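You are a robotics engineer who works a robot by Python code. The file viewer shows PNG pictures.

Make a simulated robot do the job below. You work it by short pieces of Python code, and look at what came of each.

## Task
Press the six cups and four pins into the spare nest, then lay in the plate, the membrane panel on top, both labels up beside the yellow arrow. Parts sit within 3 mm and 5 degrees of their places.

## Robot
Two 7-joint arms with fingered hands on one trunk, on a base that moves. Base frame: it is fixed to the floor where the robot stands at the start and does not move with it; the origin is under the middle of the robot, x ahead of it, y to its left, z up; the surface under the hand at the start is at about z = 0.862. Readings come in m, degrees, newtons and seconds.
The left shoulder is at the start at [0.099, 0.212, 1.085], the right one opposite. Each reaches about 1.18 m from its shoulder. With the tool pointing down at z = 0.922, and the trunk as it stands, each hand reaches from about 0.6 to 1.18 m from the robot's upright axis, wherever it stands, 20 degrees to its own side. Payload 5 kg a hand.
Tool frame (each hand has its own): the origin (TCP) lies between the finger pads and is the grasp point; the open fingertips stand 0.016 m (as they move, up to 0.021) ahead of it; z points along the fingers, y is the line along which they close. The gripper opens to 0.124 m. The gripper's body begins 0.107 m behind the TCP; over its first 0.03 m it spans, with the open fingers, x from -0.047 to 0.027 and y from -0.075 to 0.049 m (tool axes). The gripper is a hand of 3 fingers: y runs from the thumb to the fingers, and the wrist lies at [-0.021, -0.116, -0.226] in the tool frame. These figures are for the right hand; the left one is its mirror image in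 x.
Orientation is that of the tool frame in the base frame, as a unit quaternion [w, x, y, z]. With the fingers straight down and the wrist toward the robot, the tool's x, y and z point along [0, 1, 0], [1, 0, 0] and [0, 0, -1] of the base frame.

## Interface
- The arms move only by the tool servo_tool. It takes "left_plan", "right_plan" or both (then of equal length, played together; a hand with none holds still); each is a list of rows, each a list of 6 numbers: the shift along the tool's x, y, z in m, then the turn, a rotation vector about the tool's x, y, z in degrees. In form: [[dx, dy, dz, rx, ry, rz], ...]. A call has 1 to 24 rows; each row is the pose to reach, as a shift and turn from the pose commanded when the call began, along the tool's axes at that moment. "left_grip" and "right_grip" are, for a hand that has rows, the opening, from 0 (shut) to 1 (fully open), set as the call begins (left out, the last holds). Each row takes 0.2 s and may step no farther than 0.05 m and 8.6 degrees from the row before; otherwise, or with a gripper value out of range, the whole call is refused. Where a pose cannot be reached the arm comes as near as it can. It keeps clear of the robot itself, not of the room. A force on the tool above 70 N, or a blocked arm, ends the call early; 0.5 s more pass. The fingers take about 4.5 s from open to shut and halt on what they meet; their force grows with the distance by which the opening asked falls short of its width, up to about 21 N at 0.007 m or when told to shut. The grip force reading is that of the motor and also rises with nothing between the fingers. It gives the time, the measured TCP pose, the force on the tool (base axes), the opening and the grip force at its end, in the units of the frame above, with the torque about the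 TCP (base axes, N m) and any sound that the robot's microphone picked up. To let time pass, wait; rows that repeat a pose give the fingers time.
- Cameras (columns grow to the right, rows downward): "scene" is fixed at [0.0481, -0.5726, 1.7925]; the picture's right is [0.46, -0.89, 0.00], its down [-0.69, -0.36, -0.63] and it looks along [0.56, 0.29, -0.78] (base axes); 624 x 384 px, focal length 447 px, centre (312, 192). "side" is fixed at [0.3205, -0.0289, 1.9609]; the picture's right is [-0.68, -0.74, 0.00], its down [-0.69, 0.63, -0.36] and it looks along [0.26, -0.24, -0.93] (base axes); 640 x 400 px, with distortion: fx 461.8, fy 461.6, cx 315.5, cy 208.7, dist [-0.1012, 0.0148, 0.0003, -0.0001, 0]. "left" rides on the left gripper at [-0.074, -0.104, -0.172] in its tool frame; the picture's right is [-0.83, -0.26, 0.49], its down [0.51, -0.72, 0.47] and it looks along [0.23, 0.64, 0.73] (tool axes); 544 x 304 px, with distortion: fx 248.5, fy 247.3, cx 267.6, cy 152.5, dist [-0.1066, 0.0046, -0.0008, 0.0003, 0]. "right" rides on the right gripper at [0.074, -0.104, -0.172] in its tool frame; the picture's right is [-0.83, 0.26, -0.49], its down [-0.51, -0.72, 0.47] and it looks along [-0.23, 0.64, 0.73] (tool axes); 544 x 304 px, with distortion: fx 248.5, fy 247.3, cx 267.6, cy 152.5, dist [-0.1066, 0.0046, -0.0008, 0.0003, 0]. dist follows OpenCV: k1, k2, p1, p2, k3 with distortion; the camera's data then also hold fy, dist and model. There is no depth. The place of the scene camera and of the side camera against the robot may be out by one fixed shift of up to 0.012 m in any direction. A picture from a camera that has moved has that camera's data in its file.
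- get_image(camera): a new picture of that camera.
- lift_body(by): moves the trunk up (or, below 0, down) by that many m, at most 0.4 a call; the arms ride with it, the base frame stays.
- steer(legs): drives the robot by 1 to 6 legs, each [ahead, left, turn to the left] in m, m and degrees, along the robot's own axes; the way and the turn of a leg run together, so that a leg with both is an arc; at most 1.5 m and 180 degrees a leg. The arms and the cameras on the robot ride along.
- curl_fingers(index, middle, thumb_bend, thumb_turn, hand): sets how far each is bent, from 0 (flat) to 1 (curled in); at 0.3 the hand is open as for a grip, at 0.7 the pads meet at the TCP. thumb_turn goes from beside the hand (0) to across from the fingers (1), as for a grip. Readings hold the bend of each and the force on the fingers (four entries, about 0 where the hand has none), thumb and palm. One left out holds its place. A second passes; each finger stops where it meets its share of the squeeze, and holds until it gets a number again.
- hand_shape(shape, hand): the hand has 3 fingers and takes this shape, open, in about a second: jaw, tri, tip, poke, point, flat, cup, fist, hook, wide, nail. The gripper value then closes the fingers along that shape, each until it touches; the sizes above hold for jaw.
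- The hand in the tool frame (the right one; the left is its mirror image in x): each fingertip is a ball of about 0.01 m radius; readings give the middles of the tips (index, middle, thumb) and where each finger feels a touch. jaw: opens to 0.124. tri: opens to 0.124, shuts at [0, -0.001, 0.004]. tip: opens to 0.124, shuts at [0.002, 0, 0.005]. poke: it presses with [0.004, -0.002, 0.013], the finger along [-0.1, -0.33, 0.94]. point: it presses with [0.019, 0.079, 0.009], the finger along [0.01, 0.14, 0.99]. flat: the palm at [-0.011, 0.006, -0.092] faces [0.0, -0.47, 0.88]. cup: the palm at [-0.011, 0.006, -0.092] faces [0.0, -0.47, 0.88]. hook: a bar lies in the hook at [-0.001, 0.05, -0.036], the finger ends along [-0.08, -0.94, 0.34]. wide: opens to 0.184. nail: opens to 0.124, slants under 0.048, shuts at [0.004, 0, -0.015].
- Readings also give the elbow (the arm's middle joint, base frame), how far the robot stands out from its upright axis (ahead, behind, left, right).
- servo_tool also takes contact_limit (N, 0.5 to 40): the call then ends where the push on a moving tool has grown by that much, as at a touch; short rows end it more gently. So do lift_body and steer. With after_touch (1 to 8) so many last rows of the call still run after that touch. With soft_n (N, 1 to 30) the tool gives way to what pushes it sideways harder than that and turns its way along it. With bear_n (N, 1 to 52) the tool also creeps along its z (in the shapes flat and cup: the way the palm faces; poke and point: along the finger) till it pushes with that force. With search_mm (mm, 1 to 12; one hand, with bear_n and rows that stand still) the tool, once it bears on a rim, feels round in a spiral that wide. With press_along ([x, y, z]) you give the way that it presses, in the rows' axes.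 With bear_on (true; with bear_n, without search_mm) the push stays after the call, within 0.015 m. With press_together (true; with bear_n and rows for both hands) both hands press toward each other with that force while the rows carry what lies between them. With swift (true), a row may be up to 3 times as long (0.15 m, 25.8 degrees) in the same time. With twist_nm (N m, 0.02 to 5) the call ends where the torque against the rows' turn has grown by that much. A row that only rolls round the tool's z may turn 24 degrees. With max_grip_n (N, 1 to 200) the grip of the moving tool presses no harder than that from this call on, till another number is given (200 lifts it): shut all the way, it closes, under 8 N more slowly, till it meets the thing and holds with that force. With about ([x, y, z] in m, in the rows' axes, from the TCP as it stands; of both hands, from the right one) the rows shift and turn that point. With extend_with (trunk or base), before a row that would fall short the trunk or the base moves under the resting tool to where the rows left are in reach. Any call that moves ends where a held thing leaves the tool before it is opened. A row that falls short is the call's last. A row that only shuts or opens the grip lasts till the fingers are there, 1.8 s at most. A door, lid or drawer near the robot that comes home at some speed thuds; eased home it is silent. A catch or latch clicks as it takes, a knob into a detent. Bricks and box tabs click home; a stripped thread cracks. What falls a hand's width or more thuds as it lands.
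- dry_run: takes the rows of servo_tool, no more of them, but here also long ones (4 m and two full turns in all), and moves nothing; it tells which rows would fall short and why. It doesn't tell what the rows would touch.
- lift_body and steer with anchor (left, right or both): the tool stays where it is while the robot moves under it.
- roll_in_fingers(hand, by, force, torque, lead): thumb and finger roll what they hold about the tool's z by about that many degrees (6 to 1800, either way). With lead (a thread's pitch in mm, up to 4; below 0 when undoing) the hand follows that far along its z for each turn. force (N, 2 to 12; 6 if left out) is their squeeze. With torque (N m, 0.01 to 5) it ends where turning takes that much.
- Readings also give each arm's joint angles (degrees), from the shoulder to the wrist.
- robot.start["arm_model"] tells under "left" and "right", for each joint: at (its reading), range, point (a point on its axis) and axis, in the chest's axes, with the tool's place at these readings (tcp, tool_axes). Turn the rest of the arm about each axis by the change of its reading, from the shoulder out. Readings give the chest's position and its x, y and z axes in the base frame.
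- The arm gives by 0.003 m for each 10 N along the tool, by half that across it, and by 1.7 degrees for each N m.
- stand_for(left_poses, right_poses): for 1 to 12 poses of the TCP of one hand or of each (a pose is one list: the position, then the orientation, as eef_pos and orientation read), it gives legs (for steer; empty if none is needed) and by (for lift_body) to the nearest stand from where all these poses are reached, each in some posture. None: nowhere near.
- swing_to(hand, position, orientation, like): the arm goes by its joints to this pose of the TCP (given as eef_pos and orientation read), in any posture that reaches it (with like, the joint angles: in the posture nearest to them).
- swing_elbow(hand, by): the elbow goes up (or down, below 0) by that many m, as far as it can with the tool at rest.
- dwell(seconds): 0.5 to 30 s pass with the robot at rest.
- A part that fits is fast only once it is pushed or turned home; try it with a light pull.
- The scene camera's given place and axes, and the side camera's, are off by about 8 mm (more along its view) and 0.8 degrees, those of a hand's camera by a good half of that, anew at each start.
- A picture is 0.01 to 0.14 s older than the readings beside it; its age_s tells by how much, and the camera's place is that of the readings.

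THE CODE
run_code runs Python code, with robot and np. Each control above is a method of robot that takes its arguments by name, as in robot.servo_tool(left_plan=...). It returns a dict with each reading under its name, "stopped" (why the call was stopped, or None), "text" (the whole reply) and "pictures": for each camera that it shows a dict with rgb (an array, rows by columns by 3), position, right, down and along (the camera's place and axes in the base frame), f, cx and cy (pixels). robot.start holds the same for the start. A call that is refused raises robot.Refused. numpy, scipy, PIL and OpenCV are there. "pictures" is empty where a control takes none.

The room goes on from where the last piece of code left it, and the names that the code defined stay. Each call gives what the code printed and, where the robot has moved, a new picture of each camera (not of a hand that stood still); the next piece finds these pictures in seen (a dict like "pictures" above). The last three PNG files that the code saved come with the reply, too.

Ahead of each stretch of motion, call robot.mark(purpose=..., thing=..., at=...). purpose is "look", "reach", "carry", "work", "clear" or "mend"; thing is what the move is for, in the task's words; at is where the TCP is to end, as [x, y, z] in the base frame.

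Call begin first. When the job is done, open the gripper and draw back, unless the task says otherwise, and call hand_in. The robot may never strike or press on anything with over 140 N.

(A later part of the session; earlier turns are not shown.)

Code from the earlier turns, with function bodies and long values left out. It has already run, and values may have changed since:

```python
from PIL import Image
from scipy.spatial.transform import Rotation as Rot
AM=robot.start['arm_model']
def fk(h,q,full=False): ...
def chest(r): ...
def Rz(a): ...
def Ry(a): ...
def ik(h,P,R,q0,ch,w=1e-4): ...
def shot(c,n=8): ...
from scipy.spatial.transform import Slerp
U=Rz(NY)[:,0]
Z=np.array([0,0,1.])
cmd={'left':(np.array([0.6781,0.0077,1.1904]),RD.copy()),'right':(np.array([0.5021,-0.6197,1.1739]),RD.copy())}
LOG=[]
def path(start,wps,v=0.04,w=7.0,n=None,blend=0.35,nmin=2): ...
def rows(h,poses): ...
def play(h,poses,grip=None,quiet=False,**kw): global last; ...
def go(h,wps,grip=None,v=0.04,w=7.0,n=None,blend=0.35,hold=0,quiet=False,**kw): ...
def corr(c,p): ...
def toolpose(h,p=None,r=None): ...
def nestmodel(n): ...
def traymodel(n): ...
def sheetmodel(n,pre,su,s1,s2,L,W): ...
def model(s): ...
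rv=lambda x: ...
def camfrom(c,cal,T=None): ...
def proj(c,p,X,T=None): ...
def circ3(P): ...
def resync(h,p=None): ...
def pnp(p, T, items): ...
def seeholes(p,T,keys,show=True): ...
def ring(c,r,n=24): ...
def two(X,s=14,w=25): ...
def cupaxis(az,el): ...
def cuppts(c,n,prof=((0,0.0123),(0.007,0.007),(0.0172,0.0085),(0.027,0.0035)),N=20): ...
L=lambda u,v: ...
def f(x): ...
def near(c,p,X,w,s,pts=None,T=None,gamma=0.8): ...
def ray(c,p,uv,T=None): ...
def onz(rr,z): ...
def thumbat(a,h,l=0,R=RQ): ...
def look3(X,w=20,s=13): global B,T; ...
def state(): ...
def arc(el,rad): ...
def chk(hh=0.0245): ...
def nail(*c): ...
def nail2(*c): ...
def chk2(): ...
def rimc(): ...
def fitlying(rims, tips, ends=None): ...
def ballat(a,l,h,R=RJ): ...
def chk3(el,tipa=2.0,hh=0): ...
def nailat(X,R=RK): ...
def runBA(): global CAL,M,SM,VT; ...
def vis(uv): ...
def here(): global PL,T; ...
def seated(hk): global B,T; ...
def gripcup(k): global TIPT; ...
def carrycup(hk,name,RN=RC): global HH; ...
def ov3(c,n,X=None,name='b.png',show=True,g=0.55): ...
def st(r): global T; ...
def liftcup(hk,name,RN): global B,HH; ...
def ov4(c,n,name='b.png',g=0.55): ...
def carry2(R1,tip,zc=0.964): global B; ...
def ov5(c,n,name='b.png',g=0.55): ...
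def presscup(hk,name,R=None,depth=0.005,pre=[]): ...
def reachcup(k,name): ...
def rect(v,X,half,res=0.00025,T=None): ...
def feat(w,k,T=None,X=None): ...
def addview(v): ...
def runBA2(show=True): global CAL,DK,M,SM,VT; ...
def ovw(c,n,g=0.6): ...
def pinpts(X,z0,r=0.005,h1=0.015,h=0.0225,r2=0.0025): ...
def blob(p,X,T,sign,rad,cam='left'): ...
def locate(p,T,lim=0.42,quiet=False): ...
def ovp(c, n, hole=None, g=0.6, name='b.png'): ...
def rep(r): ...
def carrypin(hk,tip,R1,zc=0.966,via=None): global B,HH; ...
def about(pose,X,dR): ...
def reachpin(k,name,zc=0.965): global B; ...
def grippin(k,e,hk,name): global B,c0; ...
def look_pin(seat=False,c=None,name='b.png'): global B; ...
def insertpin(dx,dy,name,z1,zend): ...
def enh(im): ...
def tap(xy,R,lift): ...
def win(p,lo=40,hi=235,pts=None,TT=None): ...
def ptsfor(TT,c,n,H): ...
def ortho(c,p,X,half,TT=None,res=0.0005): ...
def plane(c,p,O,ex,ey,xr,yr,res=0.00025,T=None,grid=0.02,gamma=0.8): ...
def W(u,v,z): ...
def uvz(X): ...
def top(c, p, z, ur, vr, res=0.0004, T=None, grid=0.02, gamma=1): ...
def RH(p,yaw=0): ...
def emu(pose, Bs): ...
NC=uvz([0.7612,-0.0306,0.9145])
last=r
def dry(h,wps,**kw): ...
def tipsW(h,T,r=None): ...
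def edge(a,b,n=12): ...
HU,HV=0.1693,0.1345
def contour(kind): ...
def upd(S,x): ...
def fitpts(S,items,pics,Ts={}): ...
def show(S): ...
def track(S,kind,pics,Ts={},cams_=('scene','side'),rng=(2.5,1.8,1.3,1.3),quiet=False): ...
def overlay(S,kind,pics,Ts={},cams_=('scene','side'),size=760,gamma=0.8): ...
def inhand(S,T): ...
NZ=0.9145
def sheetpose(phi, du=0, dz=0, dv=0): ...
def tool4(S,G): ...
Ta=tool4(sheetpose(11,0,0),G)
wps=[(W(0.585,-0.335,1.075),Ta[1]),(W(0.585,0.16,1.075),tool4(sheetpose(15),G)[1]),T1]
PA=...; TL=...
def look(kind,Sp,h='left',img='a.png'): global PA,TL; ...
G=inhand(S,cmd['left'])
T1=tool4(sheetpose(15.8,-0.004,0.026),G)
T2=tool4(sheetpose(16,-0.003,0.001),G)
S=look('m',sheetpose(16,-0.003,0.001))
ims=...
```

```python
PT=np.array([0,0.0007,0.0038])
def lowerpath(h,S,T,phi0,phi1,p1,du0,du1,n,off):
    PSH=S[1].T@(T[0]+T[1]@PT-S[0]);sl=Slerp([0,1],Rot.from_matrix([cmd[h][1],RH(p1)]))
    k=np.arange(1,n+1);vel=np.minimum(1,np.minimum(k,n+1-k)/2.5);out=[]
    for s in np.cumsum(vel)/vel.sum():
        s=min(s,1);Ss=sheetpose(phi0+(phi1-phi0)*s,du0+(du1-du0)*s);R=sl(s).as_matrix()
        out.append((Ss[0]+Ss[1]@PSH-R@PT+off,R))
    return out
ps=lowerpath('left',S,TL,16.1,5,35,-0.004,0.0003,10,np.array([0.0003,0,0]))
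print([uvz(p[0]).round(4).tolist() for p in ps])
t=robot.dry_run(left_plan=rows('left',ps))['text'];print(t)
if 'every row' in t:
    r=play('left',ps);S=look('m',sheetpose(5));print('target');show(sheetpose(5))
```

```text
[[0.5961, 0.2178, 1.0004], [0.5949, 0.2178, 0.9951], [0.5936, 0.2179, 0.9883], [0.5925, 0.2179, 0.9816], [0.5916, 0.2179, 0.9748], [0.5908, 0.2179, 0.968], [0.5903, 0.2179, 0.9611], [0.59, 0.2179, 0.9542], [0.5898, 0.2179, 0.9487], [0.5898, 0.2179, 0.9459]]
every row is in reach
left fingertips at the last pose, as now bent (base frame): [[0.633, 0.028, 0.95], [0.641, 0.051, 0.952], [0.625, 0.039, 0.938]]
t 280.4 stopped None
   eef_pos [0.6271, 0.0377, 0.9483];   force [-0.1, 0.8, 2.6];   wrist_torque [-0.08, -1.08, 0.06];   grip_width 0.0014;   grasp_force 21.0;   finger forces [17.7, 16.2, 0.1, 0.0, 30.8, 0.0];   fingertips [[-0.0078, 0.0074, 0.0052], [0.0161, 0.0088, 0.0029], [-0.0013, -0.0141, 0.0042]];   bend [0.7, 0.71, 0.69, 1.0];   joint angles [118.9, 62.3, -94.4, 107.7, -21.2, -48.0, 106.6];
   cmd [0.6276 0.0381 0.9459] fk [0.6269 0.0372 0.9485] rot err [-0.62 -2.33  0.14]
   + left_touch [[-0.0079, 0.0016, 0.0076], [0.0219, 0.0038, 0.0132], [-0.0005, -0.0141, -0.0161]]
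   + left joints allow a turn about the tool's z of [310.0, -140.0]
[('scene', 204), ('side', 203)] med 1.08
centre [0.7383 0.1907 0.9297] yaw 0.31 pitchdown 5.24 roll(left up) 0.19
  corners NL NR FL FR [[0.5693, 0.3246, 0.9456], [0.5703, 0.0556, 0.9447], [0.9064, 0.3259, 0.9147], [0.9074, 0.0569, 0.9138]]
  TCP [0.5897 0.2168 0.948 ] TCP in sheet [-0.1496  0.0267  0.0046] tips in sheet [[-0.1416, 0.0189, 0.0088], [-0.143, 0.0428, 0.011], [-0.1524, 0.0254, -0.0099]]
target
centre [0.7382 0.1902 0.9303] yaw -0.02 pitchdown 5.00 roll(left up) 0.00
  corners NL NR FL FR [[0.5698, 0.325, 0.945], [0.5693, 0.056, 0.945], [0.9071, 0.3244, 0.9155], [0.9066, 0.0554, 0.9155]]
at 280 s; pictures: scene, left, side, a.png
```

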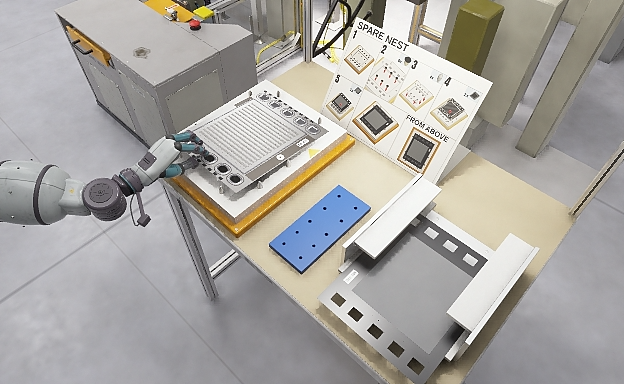

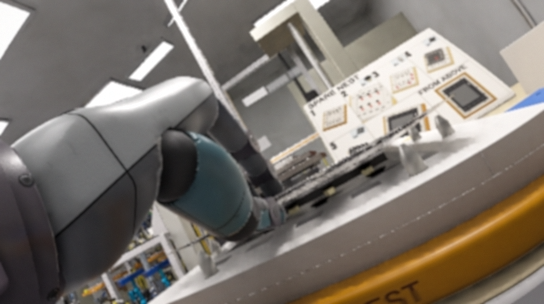

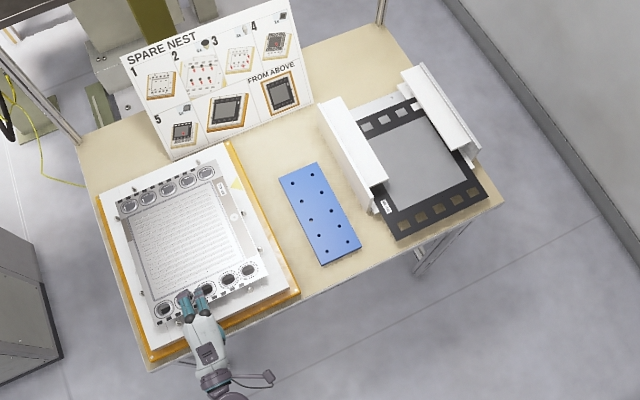

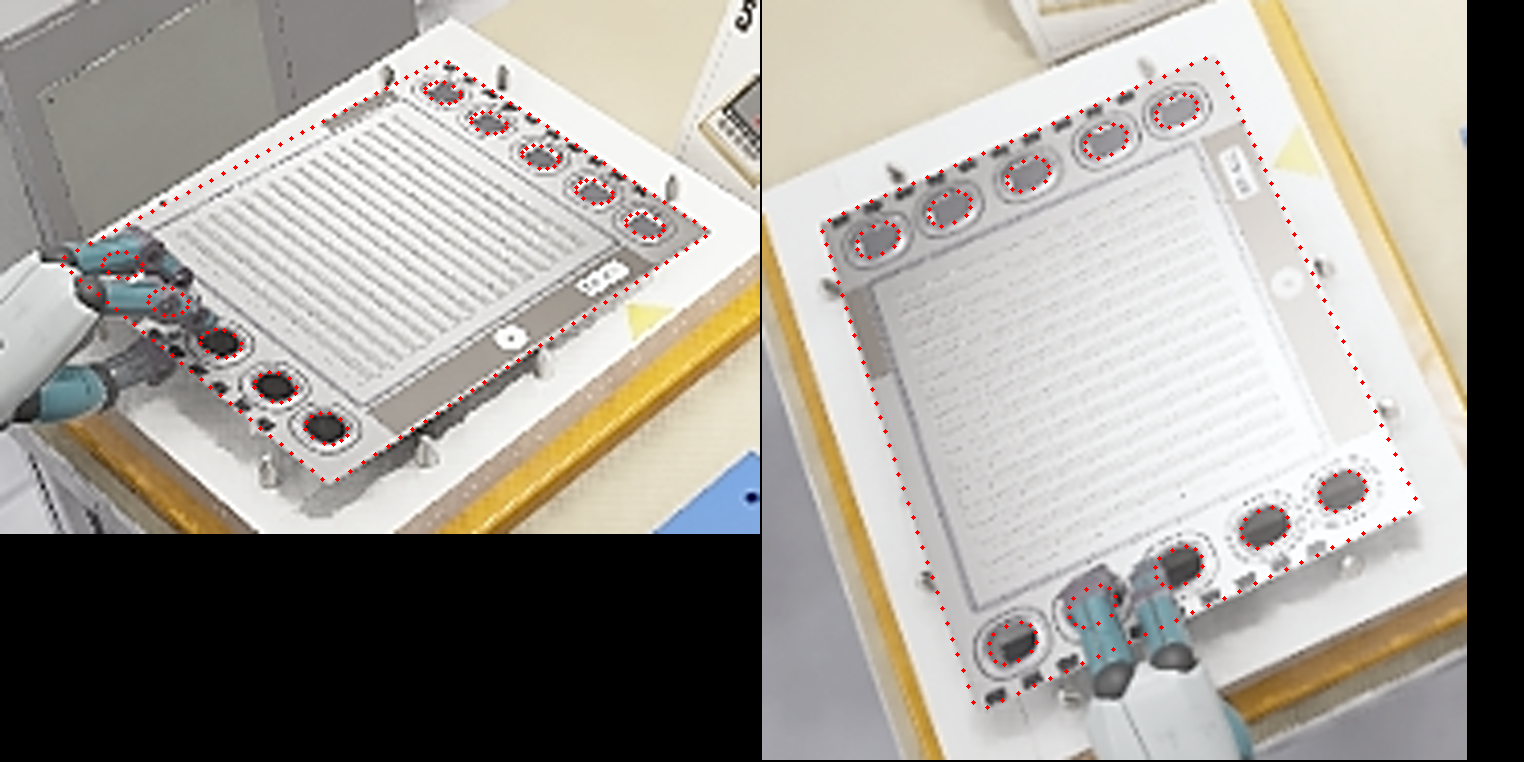

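```python
th=tipsW('left',cmd['left'])[2];print('thumb centre (cmd)',uvz(th))
def rampposes(th,p0,p1,y0,wmax,back,down,n=11):
    out=[]
    for k in range(1,n+1):
        w=min(wmax,0.0275*(0.2*k+0.05));y=min(y0,-(0.010+w/2))
        s=np.clip((k-2)/(n-2),0,1);s=s*s*(3-2*s);R=RH(p0+(p1-p0)*s)
        out.append((th+s*(-back*U-down*Z)-R@np.array([0,y,0.0035]),R))
    return out
th0=cmd['left'][0]+cmd['left'][1]@np.array([0,-0.0135,0.0035]);print(uvz(th0))
ps=rampposes(th0,35,60,-0.0135,0.05,0.007,0.001)
t=robot.dry_run(left_plan=rows('left',ps))['text'];print(t)
if 'every row' in t:
    robot.mark(purpose='clear',thing='plate',at=[float(x) for x in ps[-1][0]-0.06*U])
    r=play('left',ps,grip=0.4);S=look('m',sheetpose(6));print(uvz(tipsW('left',TL)))
```

```text
thumb centre (cmd) [0.5852 0.2166 0.932 ]
[0.5849 0.2179 0.9328]
every row is in reach
left fingertips at the last pose, as now bent (base frame): [[0.649, 0.023, 0.952], [0.656, 0.046, 0.955], [0.633, 0.035, 0.943]]
t 285.1 stopped None
   eef_pos [0.6413, 0.0337, 0.9524];   force [-0.9, -0.5, -0.7];   wrist_torque [0.02, -0.03, -0.01];   grip_width 0.0545;   grasp_force 0.0;   finger forces [0.0, 0.1, 0.0, 0.0, 1.3, 0.1];   fingertips [[-0.0077, 0.0339, 0.0045], [0.0166, 0.0358, 0.0055], [0.0007, -0.0413, 0.0039]];   bend [0.54, 0.54, 0.51, 1.0];   joint angles [137.0, 57.6, -103.9, 100.2, 32.7, -43.8, 73.0];
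   cmd [0.6436 0.0332 0.9524] fk [0.6427 0.0333 0.9519] rot err [ 0.14 -0.02 -0.01]
   + left_touch [None, None, [0.0005, -0.0357, -0.0091]]
   + left joints allow a turn about the tool's z of [30.0, -130.0]
[('scene', 203), ('side', 201)] med 0.91
centre [0.74   0.1915 0.9303] yaw -0.02 pitchdown 5.21 roll(left up) 0.02
  corners NL NR FL FR [[0.5716, 0.3262, 0.9457], [0.5711, 0.0572, 0.9456], [0.9088, 0.3257, 0.9149], [0.9083, 0.0567, 0.9149]]
  TCP [0.6053 0.2178 0.9523] TCP in sheet [-0.1362  0.0262  0.0097] tips in sheet [[-0.1059, 0.0185, 0.0256], [-0.1038, 0.0428, 0.0259], [-0.1677, 0.0269, -0.0172]]
[[0.6369 0.2101 0.9653]
 [0.6391 0.2344 0.9655]
 [0.5714 0.2186 0.9283]]
at 285 s; pictures: scene, left, side, a.png
```

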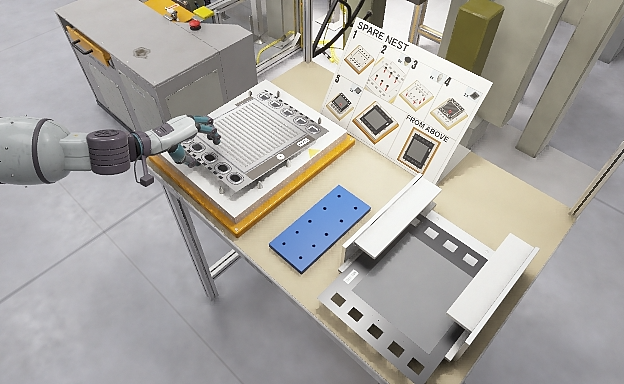

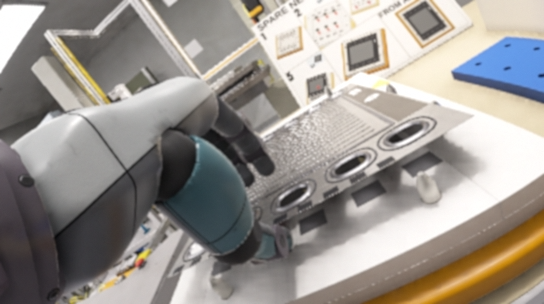

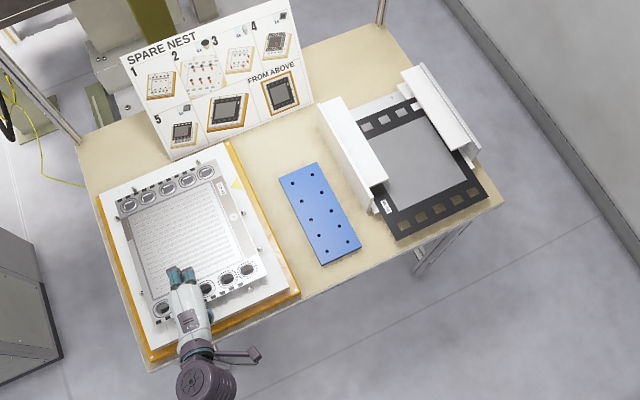

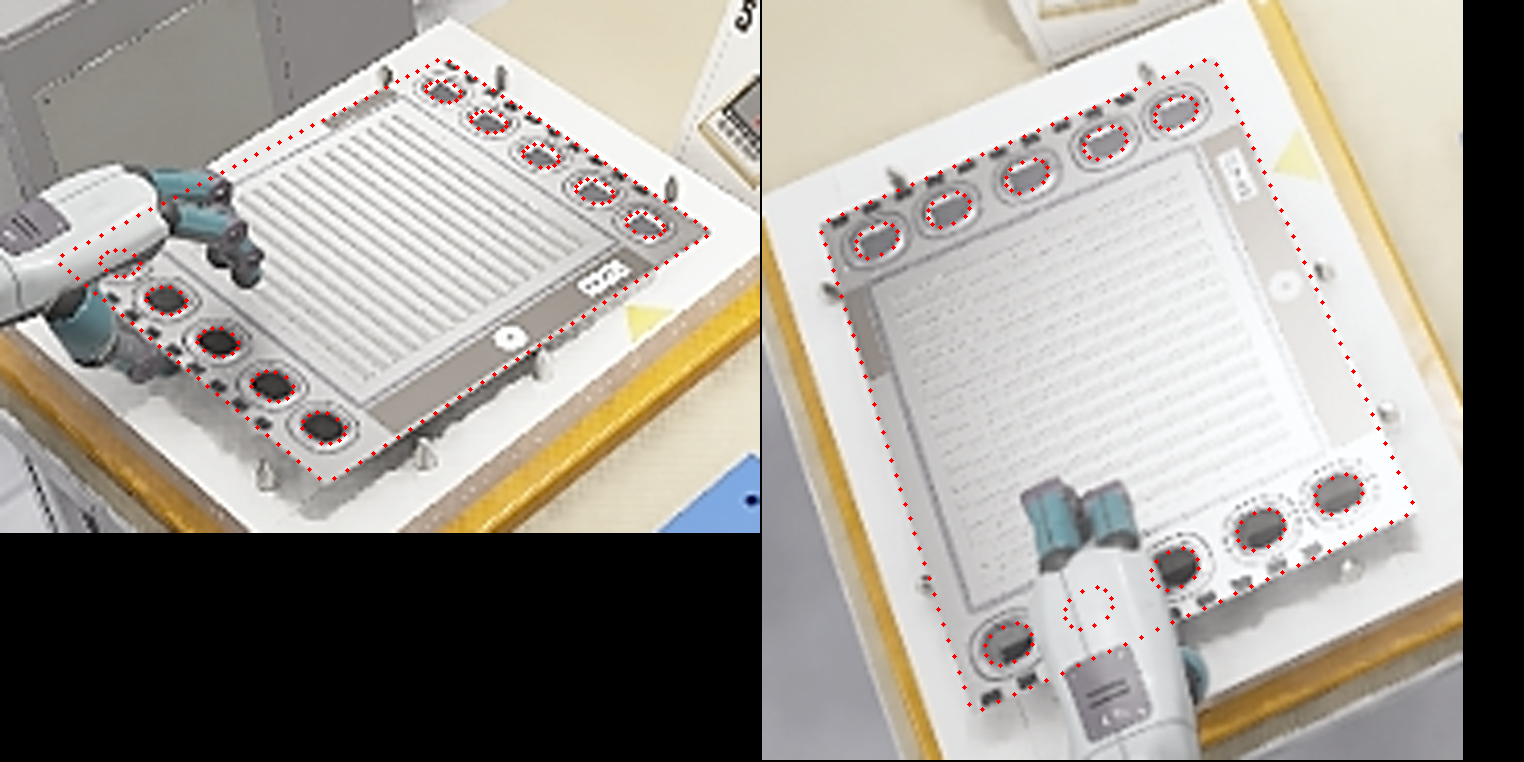

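```python
P,R=cmd['left']
r=go('left',[(P-0.028*U-0.002*Z,R)],n=10)
S=look('m',sheetpose(0));print(uvz(tipsW('left',TL)));print('target');show(sheetpose(0))
```

```text
t 287.9 stopped None
   eef_pos [0.6166, 0.0418, 0.9515];   force [-0.4, 0.4, 0.3];   wrist_torque [-0.01, -0.03, -0.04];   grip_width 0.0499;   grasp_force 0.0;   finger forces [0.1, 0.0, 0.1, 0.0, 0.0, 0.0];   fingertips [[-0.0077, 0.0339, 0.0045], [0.0166, 0.0358, 0.0055], [-0.0007, -0.0363, 0.0038]];   bend [0.54, 0.54, 0.54, 1.0];   joint angles [137.2, 60.2, -104.1, 104.8, 31.2, -45.5, 74.4];
   cmd [0.6168 0.0413 0.9504] fk [0.6156 0.0424 0.9512] rot err [0.13 0.   0.08]
   + left joints allow a turn about the tool's z of [30.0, -130.0]
[('scene', 223), ('side', 153)] med 0.84
centre [0.7388 0.1915 0.915 ] yaw 0.07 pitchdown -0.00 roll(left up) -0.12
  corners NL NR FL FR [[0.5696, 0.3261, 0.9147], [0.5695, 0.0571, 0.9153], [0.9082, 0.326, 0.9147], [0.9081, 0.057, 0.9153]]
  TCP [0.5782 0.2186 0.9512] TCP in sheet [-0.1606  0.0269  0.0363] tips in sheet [[-0.129, 0.0191, 0.0493], [-0.1268, 0.0434, 0.0495], [-0.1902, 0.0263, 0.0149]]
[[0.6099 0.2108 0.9643]
 [0.612  0.2351 0.9644]
 [0.5487 0.2179 0.9298]]
target
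centre [0.7376 0.1902 0.9155] yaw -0.02 pitchdown 0.00 roll(left up) 0.00
  corners NL NR FL FR [[0.5685, 0.325, 0.9155], [0.568, 0.056, 0.9155], [0.9071, 0.3244, 0.9155], [0.9066, 0.0554, 0.9155]]
at 288 s; pictures: scene, left, side, a.png
```

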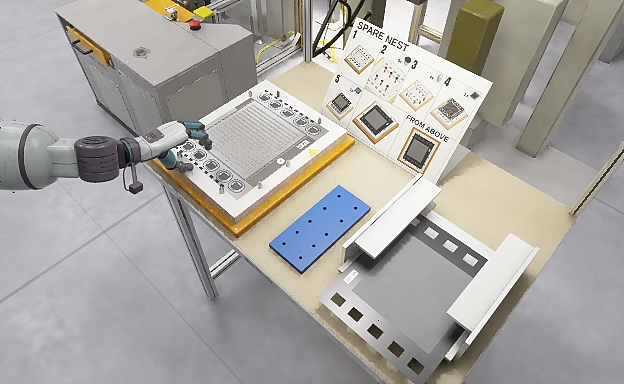

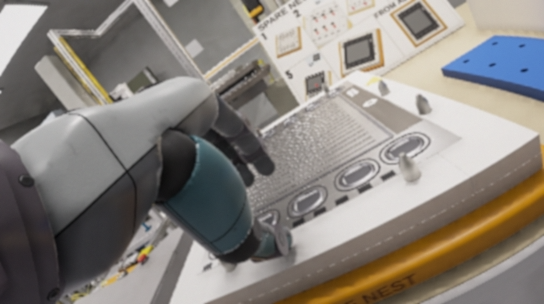

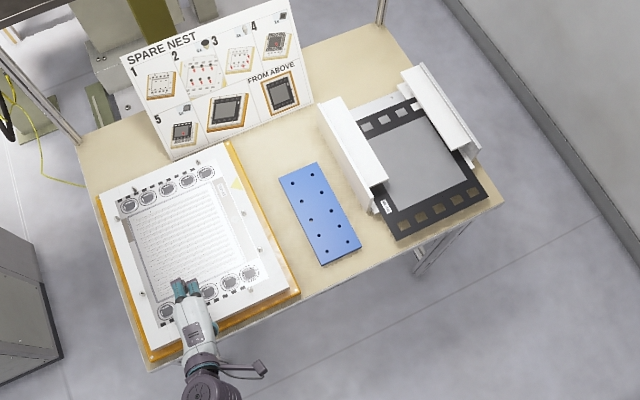

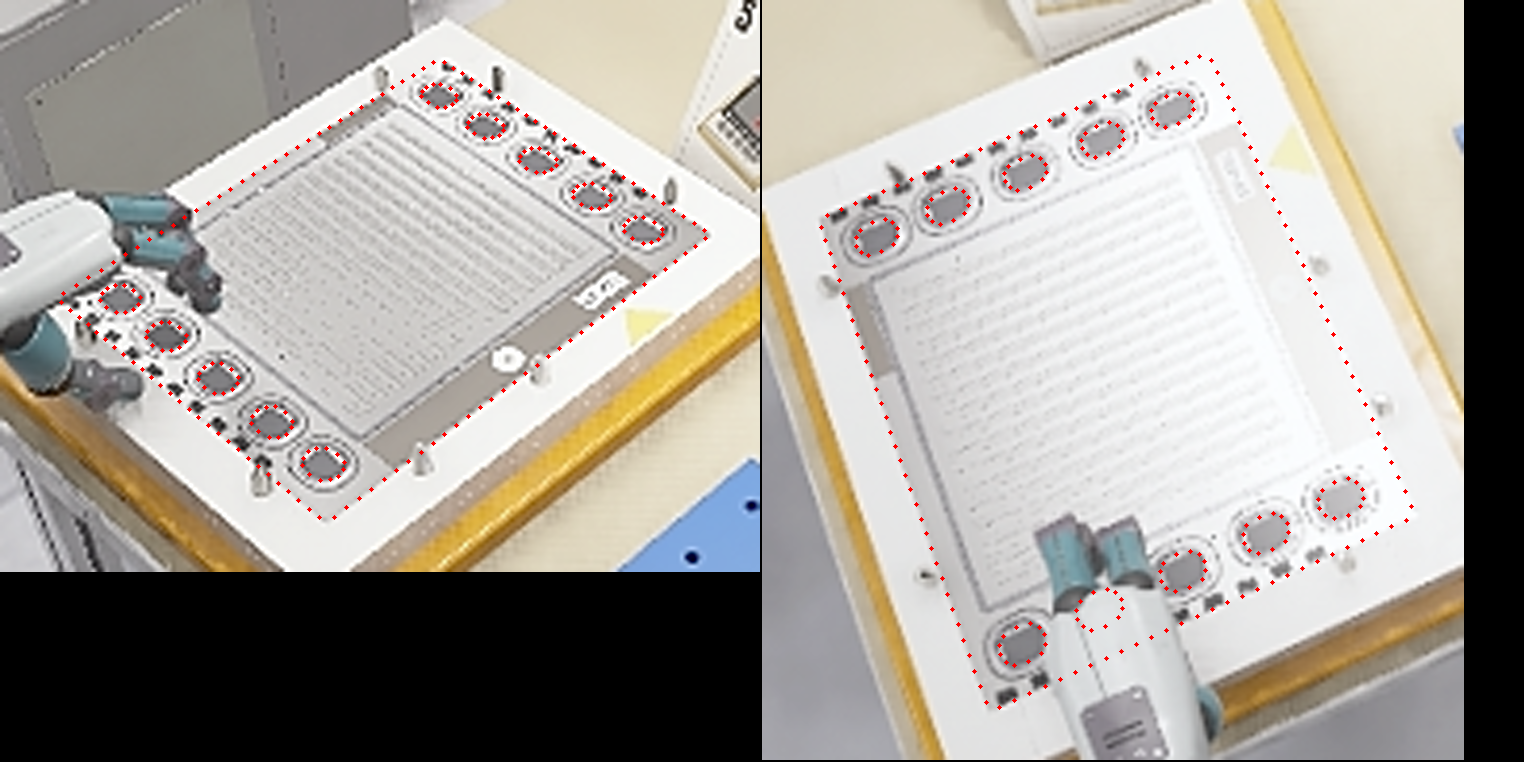

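```python
Splate=S
Sq=track((np.array([0.5492,-0.5738,0.8942]),Rz(180-16.95)),'q',PA,rng=(1.3,1.2,1.2))
Image.fromarray(overlay(Sq,'q',PA)).save('a.png')
RW=[(W(0.36,-0.47,0.97),RH(42)),(W(0.475,-0.416,0.90),RH(24)),(W(0.5395,-0.416,0.898),RH(24)),(W(0.48,-0.416,0.903),RH(22)),(W(0.3145,-0.416,0.905),RH(8)),(W(0.305,-0.416,0.96),RH(-8)),(W(0.31,-0.41,1.05),RH(-10,8)),(W(0.42,-0.33,1.15),RH(-10,45)),(W(0.576,-0.23,1.18),RH(-10,90)),(W(0.576,-0.31,1.18),RH(-5,90)),(W(0.40,-0.42,1.16),RH(0,55))]
LW=[(W(0.565,0.219,1.02),RH(58,-3)),(W(0.576,0.17,1.18),RH(0,-90)),(W(0.576,0.07,1.18),RH(0,-90)),(W(0.56,0.14,1.15),RH(-4,-45)),(W(0.595,0.218,1.04),RH(4)),(W(0.595,0.218,1.0),RH(4)),(W(0.59,0.218,0.948),RH(28)),(W(0.605,0.218,0.96),RH(40)),(W(0.605,0.218,0.955),RH(50)),(W(0.605,0.218,0.952),RH(60)),(W(0.57,0.218,0.952),RH(60))]
for h,Wp in(('left',LW),('right',RW)):
    print(h,robot.dry_run(**{h+'_plan':rows(h,Wp)})['text'])
print(uvz(last['left_elbow']),uvz(last['right_elbow']),uvz(cmd['right'][0]))
rng_=np.random.default_rng(0)
def sols(h,pose,n=40):
    rg=np.array(AM[h]['range']);out=[]
    for i in range(n):
        q,e1,e2,el=ik(h,pose[0],pose[1],rng_.uniform(rg[:,0],rg[:,1]),chest(last))
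        if e1<1e-3 and e2<0.3: out.append((q,uvz(el)))
    return sorted(out,key=lambda x:(x[0][5]>0,x[1][2]))
for h,pose in(('left',LW[9]),('right',RW[2]),('right',RW[8])):
    print(h,uvz(pose[0]))
    for q,el in sols(h,pose): print('  ',q.round(0),el.round(2))
```

```text
[('scene', 171), ('side', 173)] med 0.41
centre [ 0.692  -0.39    0.8945] yaw -179.89 pitchdown 0.00 roll(left up) -0.17
  corners NL NR FL FR [[0.8614, -0.5244, 0.8941], [0.8612, -0.2554, 0.8949], [0.5228, -0.5246, 0.8941], [0.5226, -0.2556, 0.8949]]
left every row is in reach
left fingertips at the last pose, as now bent (base frame): [[0.636, 0.027, 0.965], [0.644, 0.05, 0.966], [0.58, 0.053, 0.931]]
right every row is in reach
right fingertips at the last pose, as now bent (base frame): [[0.259, -0.508, 1.231], [0.275, -0.527, 1.232], [0.263, -0.516, 1.088]]
[0.0204 0.5191 1.1314] [-0.2191 -0.7807  1.0472] [ 0.1596 -0.712   1.1747]
left [0.605 0.218 0.952]
   [ 78.  22.  -5. 100.  18. -73.   9.] [0.08 0.29 0.78]
   [ 80.  33. -17. 100.  23. -68.  21.] [0.07 0.37 0.82]
   [112.  57. -71. 100.  32. -51.  57.] [0.04 0.5  1.03]
   [114.  57. -74. 100.  32. -51.  59.] [0.04 0.5  1.04]
   [118.  58. -78. 100.  33. -50.  61.] [0.04 0.51 1.05]
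   [118.  58. -79. 100.  33. -49.  61.] [0.04 0.51 1.05]
   [-30. 126.  57. 100.  30. -39.  85.] [0.04 0.49 1.19]
   [-29. 126.  57. 100.  30. -39.  85.] [0.04 0.49 1.2 ]
   [-28. 126.  55. 100.  30. -38.  87.] [0.04 0.49 1.2 ]
   [-27. 127.  54. 100.  30. -38.  87.] [0.04 0.49 1.21]
   [ 161.  -23.  139.  100.  -33.  -48. -116.] [ 0.14 -0.04  1.32]
   [ 114.   57.  -74.  100. -148.   51. -122.] [0.04 0.5  1.04]
   [ 116.   58.  -76.  100. -147.   50. -120.] [0.04 0.51 1.05]
   [ 119.   58.  -80.  100. -147.   49. -119.] [0.04 0.51 1.06]
   [ 122.   58.  -84.  100. -147.   48. -116.] [0.04 0.51 1.07]
   [ 123.   58.  -85.  100. -147.   48. -116.] [0.04 0.51 1.07]
   [ -33.  125.   62.  100. -149.   40.  -98.] [0.04 0.5  1.18]
   [ -33.  125.   62.  100. -149.   40.  -98.] [0.04 0.5  1.18]
   [161. -23. 139. 100. 147.  48.  64.] [ 0.14 -0.04  1.32]
right [ 0.5395 -0.416   0.898 ]
   [ 53.   4.  13. 111.  30. -28. -24.] [-0.07 -0.35  0.64]
   [ 52.   6.  12. 111.  28. -27. -20.] [-0.08 -0.36  0.64]
   [ 52.   7.  11. 111.  27. -26. -18.] [-0.08 -0.37  0.64]
   [ 52.   9.  10. 111.  25. -26. -15.] [-0.08 -0.38  0.64]
   [ 51.  16.   5. 111.  14. -23.   3.] [-0.09 -0.44  0.65]
   [ 51.  19.   3. 111.   8. -22.  11.] [-0.09 -0.46  0.66]
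   [ 51.  19.   3. 111.   8. -22.  11.] [-0.09 -0.46  0.66]
   [ 51.  20.   1. 111.   5. -22.  16.] [-0.1  -0.47  0.66]
   [ 51.  26.  -3. 111.  -6. -22.  32.] [-0.1  -0.51  0.68]
   [ 55.  44. -20. 111. -34. -30.  76.] [-0.1  -0.63  0.77]
   [ 70.  59. -45. 111. -43. -41. 101.] [-0.07 -0.7   0.88]
   [ 83.  63. -62. 111. -44. -47. 109.] [-0.05 -0.72  0.93]
   [ 92.  65. -74. 111. -44. -50. 114.] [-0.04 -0.72  0.96]
   [ 94.  65. -77. 111. -44. -51. 115.] [-0.04 -0.72  0.97]
   [-40. 121.  45. 111. -40. -67. 135.] [ 0.02 -0.7   1.13]
   [-40. 121.  45. 111. -40. -67. 135.] [ 0.02 -0.7   1.13]
   [-40. 121.  45. 111. -40. -67. 135.] [ 0.02 -0.7   1.13]
   [  58.  -11.   26.  111. -139.   38.  130.] [-0.04 -0.23  0.66]
   [  58.  -11.   26.  111. -139.   38.  130.] [-0.04 -0.23  0.66]
   [  58.  -11.   26.  111. -139.   38.  130.] [-0.04 -0.23  0.66]
   [ 67.  57. -41. 111. 138.  40. -82.] [-0.08 -0.69  0.86]
   [ 69.  58. -44. 111. 137.  41. -80.] [-0.07 -0.7   0.87]
   [ 71.  59. -46. 111. 137.  42. -79.] [-0.07 -0.7   0.88]
   [ 71.  59. -47. 111. 137.  42. -78.] [-0.07 -0.7   0.88]
   [ 76.  61. -53. 111. 137.  44. -75.] [-0.06 -0.71  0.91]
   [ 86.  64. -67. 111. 136.  48. -69.] [-0.05 -0.72  0.94]
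   [-38. 122.  43. 111. 140.  68. -43.] [ 0.03 -0.69  1.14]
   [-38. 122.  43. 111. 141.  68. -43.] [ 0.03 -0.69  1.14]
   [-38. 122.  43. 111. 141.  68. -43.] [ 0.03 -0.69  1.14]
   [-38. 123.  42. 111. 141.  68. -43.] [ 0.03 -0.69  1.14]
right [ 0.576 -0.23   1.18 ]
   [ 98.  -0.  21.  54. 120. -85. -62.] [ 0.19 -0.31  0.89]
   [ 98.  -0.  21.  54. 120. -85. -62.] [ 0.19 -0.31  0.89]
   [ 98.  -0.  21.  54. 120. -85. -62.] [ 0.19 -0.31  0.89]
   [ 98.  -0.  21.  54. 119. -85. -62.] [ 0.19 -0.31  0.89]
   [ 99.  -3.  26.  54. 114. -88. -61.] [ 0.2 -0.3  0.9]
   [ 126.   34.  -98.   54. -126.  -82. -109.] [ 0.17 -0.54  1.08]
   [ 126.   34.  -98.   54. -126.  -82. -109.] [ 0.17 -0.54  1.08]
   [ 126.   34.  -98.   54. -126.  -82. -109.] [ 0.17 -0.54  1.08]
   [ 126.   34.  -99.   54. -125.  -82. -109.] [ 0.17 -0.54  1.08]
   [ 96.   9.   1.  54. -40.  77. 111.] [ 0.18 -0.38  0.88]
   [ 96.  10.   0.  54. -39.  77. 111.] [ 0.18 -0.38  0.88]
   [ 96.  10.  -1.  54. -37.  76. 110.] [ 0.18 -0.39  0.88]
   [ 97.  16. -14.  54. -23.  73. 104.] [ 0.18 -0.43  0.89]
   [106.  30. -51.  54.  15.  72.  87.] [ 0.17 -0.52  0.96]
   [107.  30. -54.  54.  18.  72.  85.] [ 0.17 -0.52  0.97]
   [110.  32. -62.  54.  25.  73.  82.] [ 0.17 -0.53  0.99]
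   [115.  34. -73.  54.  34.  75.  78.] [ 0.17 -0.54  1.01]
   [118.  34. -81.  54.  40.  77.  76.] [ 0.17 -0.54  1.03]
   [-50. 147.  72.  54.  62.  86.  69.] [ 0.17 -0.54  1.1 ]
   [-50. 147.  72.  54.  62.  86.  69.] [ 0.17 -0.54  1.1 ]
   [-50. 147.  72.  54.  62.  86.  69.] [ 0.17 -0.54  1.1 ]
at 288 s; pictures: scene, side, a.png
```

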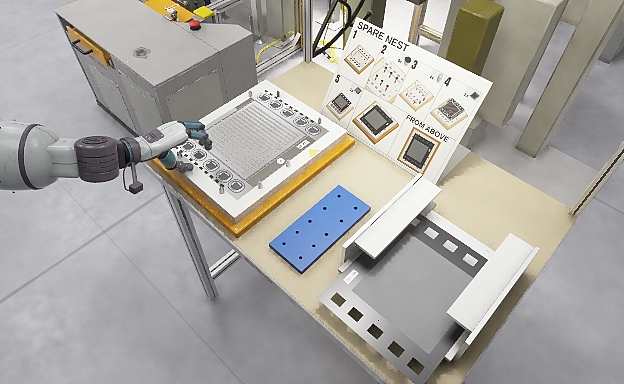

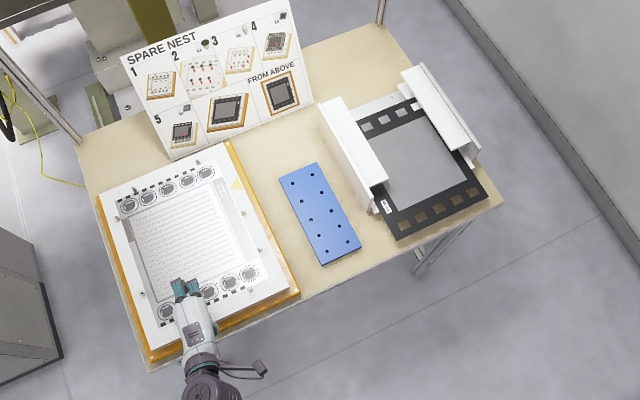

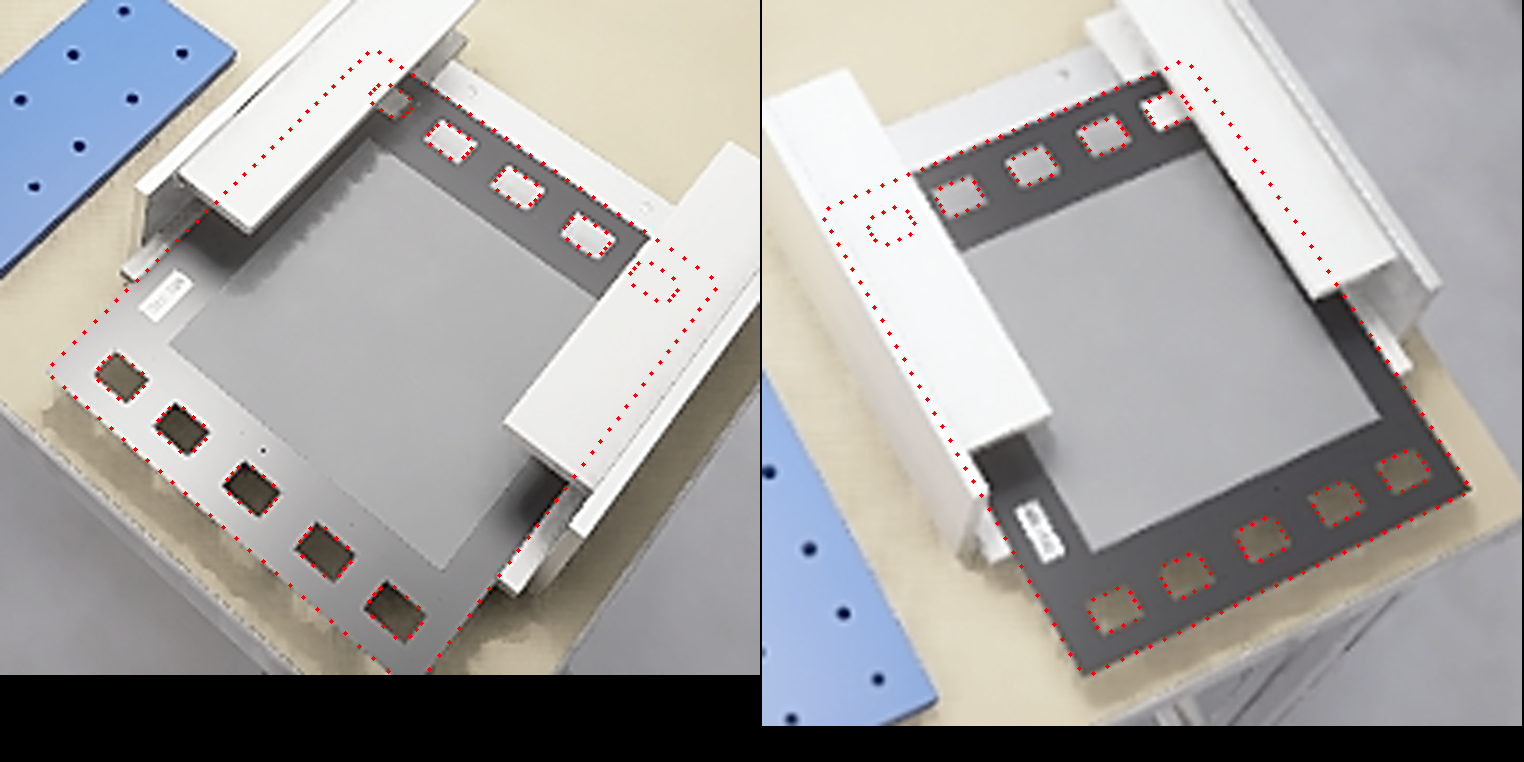

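```python
def dr(h,ps):
    t=robot.dry_run(**{h+'_plan':rows(h,ps)})['text'];print(h,len(ps),'\n'.join(l for l in t.split('\n') if 'fingertips' not in l));return 'every row' in t
dr('right',[RW[0],RW[2],RW[4],RW[5]]+path(RW[5],RW[6:9],n=20))
dr('left',path(cmd['left'],LW[:2],n=20))
dr('left',path(cmd['left'],LW[:2],n=5)+[LW[2]]+path(LW[2],LW[3:5],n=18))
dr('left',path(cmd['left'],LW[:2],n=4)+[LW[2]]+path(LW[2],LW[3:5],n=6)+path(LW[4],LW[5:10],n=13))
def simik(h,ps,q=None):
    q=np.array(last[h+'_joint angles']) if q is None else np.array(q,float)
    for P,R in ps:
        q,e1,e2,el=ik(h,P,R,q,chest(last));print(h,uvz(P).round(2),q.round(0),round(e1,4),round(e2,1),uvz(el).round(2))
    return q
q=simik('right',path(cmd['right'],RW[:3],n=8)+path(RW[2],RW[3:6],n=4)+path(RW[5],RW[6:9],n=12))
```

```text
right 24 every row is in reach
left 20 every row is in reach
left 24 every row is in reach
left 24 every row is in reach
right [ 0.18 -0.69  1.15] [  5.  82.  77. 112.  89. -95.  14.] 0.0 0.0 [-0.26 -0.78  1.05]
right [ 0.22 -0.64  1.11] [ -1.  78.  76. 121.  83. -80.  20.] 0.0 0.0 [-0.28 -0.78  1.03]
right [ 0.27 -0.58  1.07] [ -2.  75.  66. 131.  68. -62.  31.] 0.0 0.0 [-0.29 -0.77  1.01]
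right [ 0.32 -0.52  1.02] [ -2.  77.  49. 136.  39. -48.  52.] 0.0 0.0 [-0.27 -0.77  1.01]
right [ 0.37 -0.47  0.97] [  3.  90.  23. 136.  -8. -46.  96.] 0.0 0.0 [-0.21 -0.78  1.08]
right [ 0.44 -0.43  0.92] [-28. 109.  38. 126. -36. -62. 126.] 0.0 0.0 [-0.07 -0.75  1.14]
right [ 0.5  -0.42  0.9 ] [-38. 119.  43. 116. -41. -69. 134.] 0.0 0.0 [ 0.   -0.71  1.13]
right [ 0.54 -0.42  0.9 ] [-40. 121.  45. 111. -40. -67. 135.] 0.0 0.0 [ 0.02 -0.7   1.13]
right [ 0.49 -0.42  0.9 ] [-38. 118.  41. 118. -43. -71. 134.] 0.0 0.0 [-0.   -0.72  1.13]
right [ 0.38 -0.42  0.9 ] [-38. 112.  34. 128. -57. -85. 133.] 0.0 0.0 [-0.05 -0.74  1.11]
right [ 0.31 -0.42  0.93] [-42. 109.  32. 132. -73. -96. 130.] 0.0 0.0 [-0.07 -0.75  1.09]
right [ 0.31 -0.42  0.96] [ -45.  109.   36.  130.  -79. -101.  130.] 0.0 0.0 [-0.06 -0.75  1.09]
right [ 0.31 -0.41  0.98] [-41. 107.  35. 131. -79. -98. 132.] 0.0 0.0 [-0.08 -0.75  1.09]
right [ 0.31 -0.41  1.02] [-34. 104.  33. 132. -79. -91. 135.] 0.0 0.0 [-0.11 -0.76  1.11]
right [ 0.32 -0.4   1.06] [-27. 102.  34. 131. -79. -83. 143.] 0.0 0.0 [-0.12 -0.77  1.12]
right [ 0.35 -0.38  1.09] [-26. 104.  37. 127. -81. -76. 154.] 0.0 0.0 [-0.11 -0.76  1.13]
right [ 0.38 -0.36  1.11] [-27. 108.  41. 122. -84. -72. 166.] 0.0 0.0 [-0.08 -0.75  1.14]
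right [ 0.41 -0.34  1.14] [-27. 112.  45. 115. -89. -69. 172.] 0.0053 6.3 [-0.05 -0.74  1.15]
right [ 0.44 -0.32  1.15] [-23. 120.  39. 107. -90. -74. 172.] 0.0163 19.4 [-0.01 -0.71  1.2 ]
right [ 0.47 -0.3   1.16] [-22. 129.  34.  98. -91. -82. 172.] 0.0268 32.0 [ 0.04 -0.66  1.23]
right [ 0.5  -0.28  1.17] [-24. 137.  33.  87. -91. -88. 172.] 0.0372 44.4 [ 0.09 -0.62  1.24]
right [ 0.54 -0.26  1.17] [-28. 144.  34.  75. -92. -94. 172.] 0.0479 57.1 [ 0.13 -0.57  1.23]
right [ 0.56 -0.24  1.18] [-32. 147.  36.  64. -92. -97. 172.] 0.0685 68.7 [ 0.15 -0.55  1.22]
right [ 0.58 -0.23  1.18] [-34. 147.  37.  58. -94. -98. 172.] 0.098 75.8 [ 0.15 -0.55  1.2 ]
at 288 s; pictures: scene, side
```

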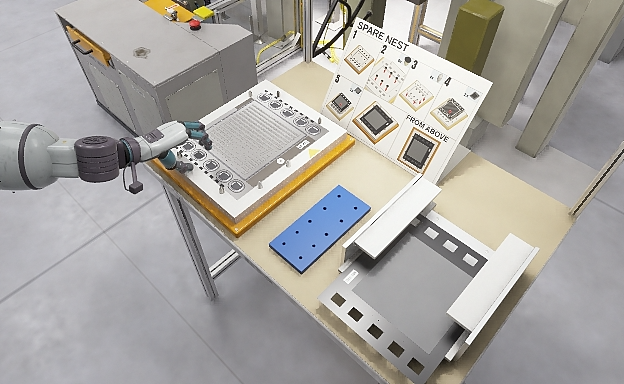

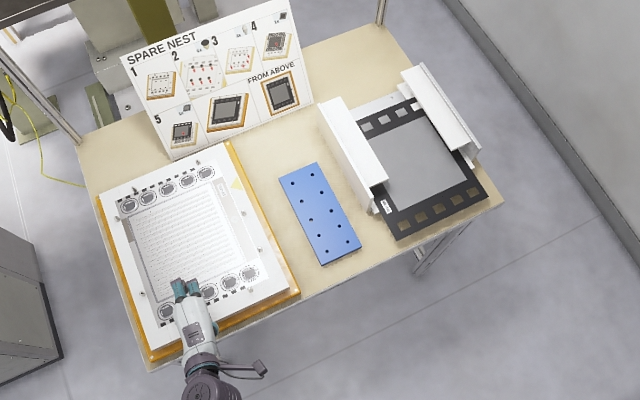

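```python
def ikp(h,P,R,q0,ch,wt=np.ones(7)):
    cp,cR=ch;Pc=cR.T@(P-cp);Rc=cR.T@R;rg=np.array(AM[h]['range']);q=np.array(q0,float);Wi=np.diag(1/np.array(wt))
    for it in range(100):
        p,r,pts,axs=fk(h,q,True);e=np.r_[Pc-p,0.3*Rot.from_matrix(Rc@r.T).as_rotvec()]
        if np.linalg.norm(e)<1e-5:break
        J=np.r_[np.cross(axs,p-pts).T,0.3*axs.T];dq=np.degrees(Wi@J.T@np.linalg.solve(J@Wi@J.T+1e-4*np.eye(6),e));dq*=min(1,4/np.abs(dq).max());q=np.clip(q+dq,rg[:,0],rg[:,1])
    return q,np.linalg.norm(e[:3]),np.degrees(np.linalg.norm(e[3:])/0.3),cR@pts[3]+cp
L=[l for l in LOG if l['time_s']>262]
for a,b in zip(L[:-1],L[1:]):
    q=a['left_joint angles']
    for P,R in path(a['cmd']['left'],[b['cmd']['left']],n=12): q,*_=ikp('left',P,R,q,chest(last))
    print(q.round(0),b['left_joint angles'],uvz(b['left_elbow']).round(2))
q0=np.array(last['right_joint angles']);cp,cR=chest(last)
for like in ([45,16,5,118,14,-23,3],[80,63,-60,118,137,50,-70],[60,55,-35,118,137,40,-80]):
    q1,e1,e2,el=ikp('right',*RW[1],like,chest(last));print('goal',q1.round(0),e1)
    for s in np.linspace(0,1,7):
        P,R=fk('right',q0+s*(q1-q0));print('   ',uvz(cR@P+cp).round(2),Rot.from_matrix(RH(24).T@cR@R).as_rotvec(degrees=True).round(0))
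    q=q1
    for i,(P,R) in enumerate(path(RW[1],RW[2:9],n=45)):
        q,e1,e2,el=ikp('right',P,R,q,chest(last))
        if i%4==0: print(uvz(P).round(2),q.round(0),round(e1,4),uvz(el).round(2))
```

```text
[114.  -2. -99.  72. -36. -83. 107.] [114.4, -1.7, -99.1, 72.4, -36.7, -82.5, 106.7] [0.22 0.07 0.98]
[114.  -2. -99.  72. -37. -82. 107.] [114.4, -1.7, -99.1, 72.4, -36.8, -82.6, 106.8] [0.22 0.07 0.98]
[ 116.   -6. -106.   62.  -56.  -91.  117.] [108.8, -4.0, -92.4, 62.8, -68.8, -83.5, 112.7] [0.21 0.05 0.94]
[110.  55. -92.  96. -67. -73. 136.] [108.4, 55.1, -88.8, 96.9, -67.7, -71.6, 135.3] [0.05 0.49 0.99]
[107.  55. -91.  94. -72. -71. 139.] [107.1, 54.9, -90.8, 94.4, -71.6, -71.1, 139.1] [0.04 0.49 0.98]
[120.  62. -95. 107. -18. -47. 105.] [118.9, 62.3, -94.4, 107.7, -21.2, -48.0, 106.6] [0.01 0.53 1.05]
[ 137.   57. -105.  100.   32.  -43.   74.] [137.0, 57.6, -103.9, 100.2, 32.7, -43.8, 73.0] [0.04 0.5  1.13]
[ 137.   60. -104.  105.   31.  -46.   75.] [137.2, 60.2, -104.1, 104.8, 31.2, -45.5, 74.4] [0.02 0.52 1.13]
goal [ 44.  16.   7. 120.  14. -26.   4.] 6.914271600607724e-07
    [ 0.16 -0.71  1.18] [66.  0. -0.]
    [ 0.24 -0.73  1.08] [57. -0.  5.]
    [ 0.31 -0.73  1.  ] [47. -1.  7.]
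    [ 0.37 -0.69  0.93] [37. -2.  7.]
    [ 0.42 -0.62  0.88] [26. -2.  5.]
    [ 0.46 -0.53  0.87] [14. -1.  2.]
    [ 0.48 -0.42  0.9 ] [-0. -0.  0.]
[ 0.48 -0.42  0.9 ] [ 45.  16.   7. 119.  14. -25.   4.] 0.0 [-0.14 -0.44  0.64]
[ 0.51 -0.42  0.9 ] [ 48.  16.   6. 114.  14. -23.   3.] 0.0 [-0.11 -0.44  0.65]
[ 0.43 -0.42  0.9 ] [ 37.  15.   9. 124.  14. -17.   4.] 0.0 [-0.2  -0.43  0.63]
[ 0.34 -0.42  0.9 ] [ 25.  14.  12. 131.  15.  -5.   4.] 0.0 [-0.3  -0.43  0.63]
[ 0.31 -0.42  0.94] [ 23.  13.  13. 131.  15.  10.   4.] 0.0 [-0.31 -0.42  0.63]
[ 0.31 -0.41  1.02] [ 28.  18.  13. 132.  18.  11.   7.] 0.0 [-0.27 -0.46  0.63]
[ 0.34 -0.39  1.07] [ 36.  29.  10. 129.  24.   9.  15.] 0.0 [-0.21 -0.54  0.67]
[ 0.38 -0.36  1.12] [ 48.  41.  -1. 121.  30.  15.  26.] 0.0 [-0.14 -0.62  0.74]
[ 0.43 -0.32  1.15] [ 65.  50. -18. 110.  32.  26.  39.] 0.0 [-0.06 -0.66  0.83]
[ 0.48 -0.29  1.16] [ 83.  49. -36.  94.  26.  40.  57.] 0.0 [ 0.02 -0.65  0.88]
[ 0.53 -0.26  1.17] [ 97.  41. -48.  75.  20.  56.  74.] 0.0 [ 0.1  -0.59  0.93]
[ 0.58 -0.23  1.18] [107.  30. -54.  54.  17.  72.  86.] 0.0 [ 0.17 -0.52  0.97]
goal [ 78.  69. -61. 120. 136.  51. -71.] 5.100641356160701e-07
    [ 0.16 -0.71  1.18] [66.  0. -0.]
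    [ 0.27 -0.63  1.13] [ 51.  14. -17.]
    [ 0.35 -0.53  1.1 ] [ 33.  26. -25.]
    [ 0.4  -0.45  1.08] [ 15.  31. -24.]
    [ 0.45 -0.41  1.05] [  2.  28. -16.]
    [ 0.48 -0.4   0.99] [-3. 17. -7.]
    [ 0.48 -0.42  0.9 ] [ 0. -0. -0.]
[ 0.48 -0.42  0.9 ] [ 78.  68. -60. 119. 136.  51. -71.] 0.0 [-0.09 -0.73  0.95]
[ 0.51 -0.42  0.9 ] [ 80.  65. -60. 114. 135.  48. -70.] 0.0 [-0.07 -0.72  0.93]
[ 0.43 -0.42  0.9 ] [ 72.  72. -60. 124. 124.  58. -64.] 0.0 [-0.13 -0.75  0.95]
[ 0.34 -0.42  0.9 ] [ 64.  77. -63. 131. 110.  69. -57.] 0.0 [-0.17 -0.76  0.98]
[ 0.31 -0.42  0.94] [ 63.  77. -63. 131.  97.  78. -54.] 0.0 [-0.17 -0.76  0.97]
[ 0.31 -0.41  1.02] [ 66.  80. -60. 132.  95.  75. -48.] 0.0 [-0.17 -0.77  1.  ]
[ 0.34 -0.39  1.07] [ 72.  80. -57. 129.  94.  63. -34.] 0.0 [-0.16 -0.77  1.01]
[ 0.38 -0.36  1.12] [ 80.  75. -54. 121.  85.  50. -14.] 0.0 [-0.12 -0.76  0.99]
[ 0.43 -0.32  1.15] [ 90.  67. -57. 110.  68.  44.  14.] 0.0 [-0.06 -0.73  0.98]
[ 0.48 -0.29  1.16] [101.  58. -65.  94.  51.  50.  41.] 0.0 [ 0.02 -0.69  0.98]
[ 0.53 -0.26  1.17] [110.  46. -72.  75.  41.  62.  62.] 0.0 [ 0.1  -0.62  1.  ]
[ 0.58 -0.23  1.18] [116.  34. -75.  54.  36.  76.  77.] 0.0 [ 0.17 -0.54  1.02]
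goal [ 58.  61. -35. 120. 138.  43. -83.] 5.09560305864787e-07
    [ 0.16 -0.71  1.18] [66.  0. -0.]
    [ 0.26 -0.63  1.13] [ 51.  15. -18.]
    [ 0.33 -0.55  1.1 ] [ 32.  26. -26.]
    [ 0.39 -0.47  1.08] [ 13.  30. -26.]
    [ 0.44 -0.43  1.05] [ -1.  26. -18.]
    [ 0.47 -0.42  1.  ] [-6. 15. -8.]
    [ 0.48 -0.42  0.9 ] [ 0. -0. -0.]
[ 0.48 -0.42  0.9 ] [ 59.  60. -35. 119. 138.  42. -83.] 0.0 [-0.12 -0.71  0.86]
[ 0.51 -0.42  0.9 ] [ 61.  57. -35. 114. 137.  40. -84.] 0.0 [-0.1  -0.69  0.85]
[ 0.43 -0.42  0.9 ] [ 48.  62. -30. 124. 123.  46. -73.] 0.0 [-0.17 -0.72  0.86]
[ 0.34 -0.42  0.9 ] [ 34.  68. -26. 131. 107.  56. -62.] 0.0 [-0.22 -0.74  0.89]
[ 0.31 -0.42  0.94] [ 31.  67. -25. 131.  92.  63. -55.] 0.0 [-0.23 -0.74  0.88]
[ 0.31 -0.41  1.02] [ 34.  70. -22. 132.  91.  62. -49.] 0.0 [-0.22 -0.75  0.91]
[ 0.34 -0.39  1.07] [ 43.  71. -22. 129.  90.  52. -35.] 0.0 [-0.19 -0.75  0.93]
[ 0.38 -0.36  1.12] [ 59.  67. -27. 121.  78.  39. -11.] 0.0 [-0.14 -0.74  0.91]
[ 0.43 -0.32  1.15] [ 77.  62. -39. 110.  59.  37.  19.] 0.0 [-0.06 -0.72  0.92]
[ 0.48 -0.29  1.16] [ 93.  55. -53.  94.  43.  46.  46.] 0.0 [ 0.02 -0.68  0.94]
[ 0.53 -0.26  1.17] [105.  45. -62.  75.  33.  59.  66.] 0.0 [ 0.1  -0.62  0.97]
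[ 0.58 -0.23  1.18] [112.  33. -67.  54.  29.  74.  80.] 0.0 [ 0.17 -0.53  1.  ]
at 288 s; pictures: none, as the robot has not moved
```

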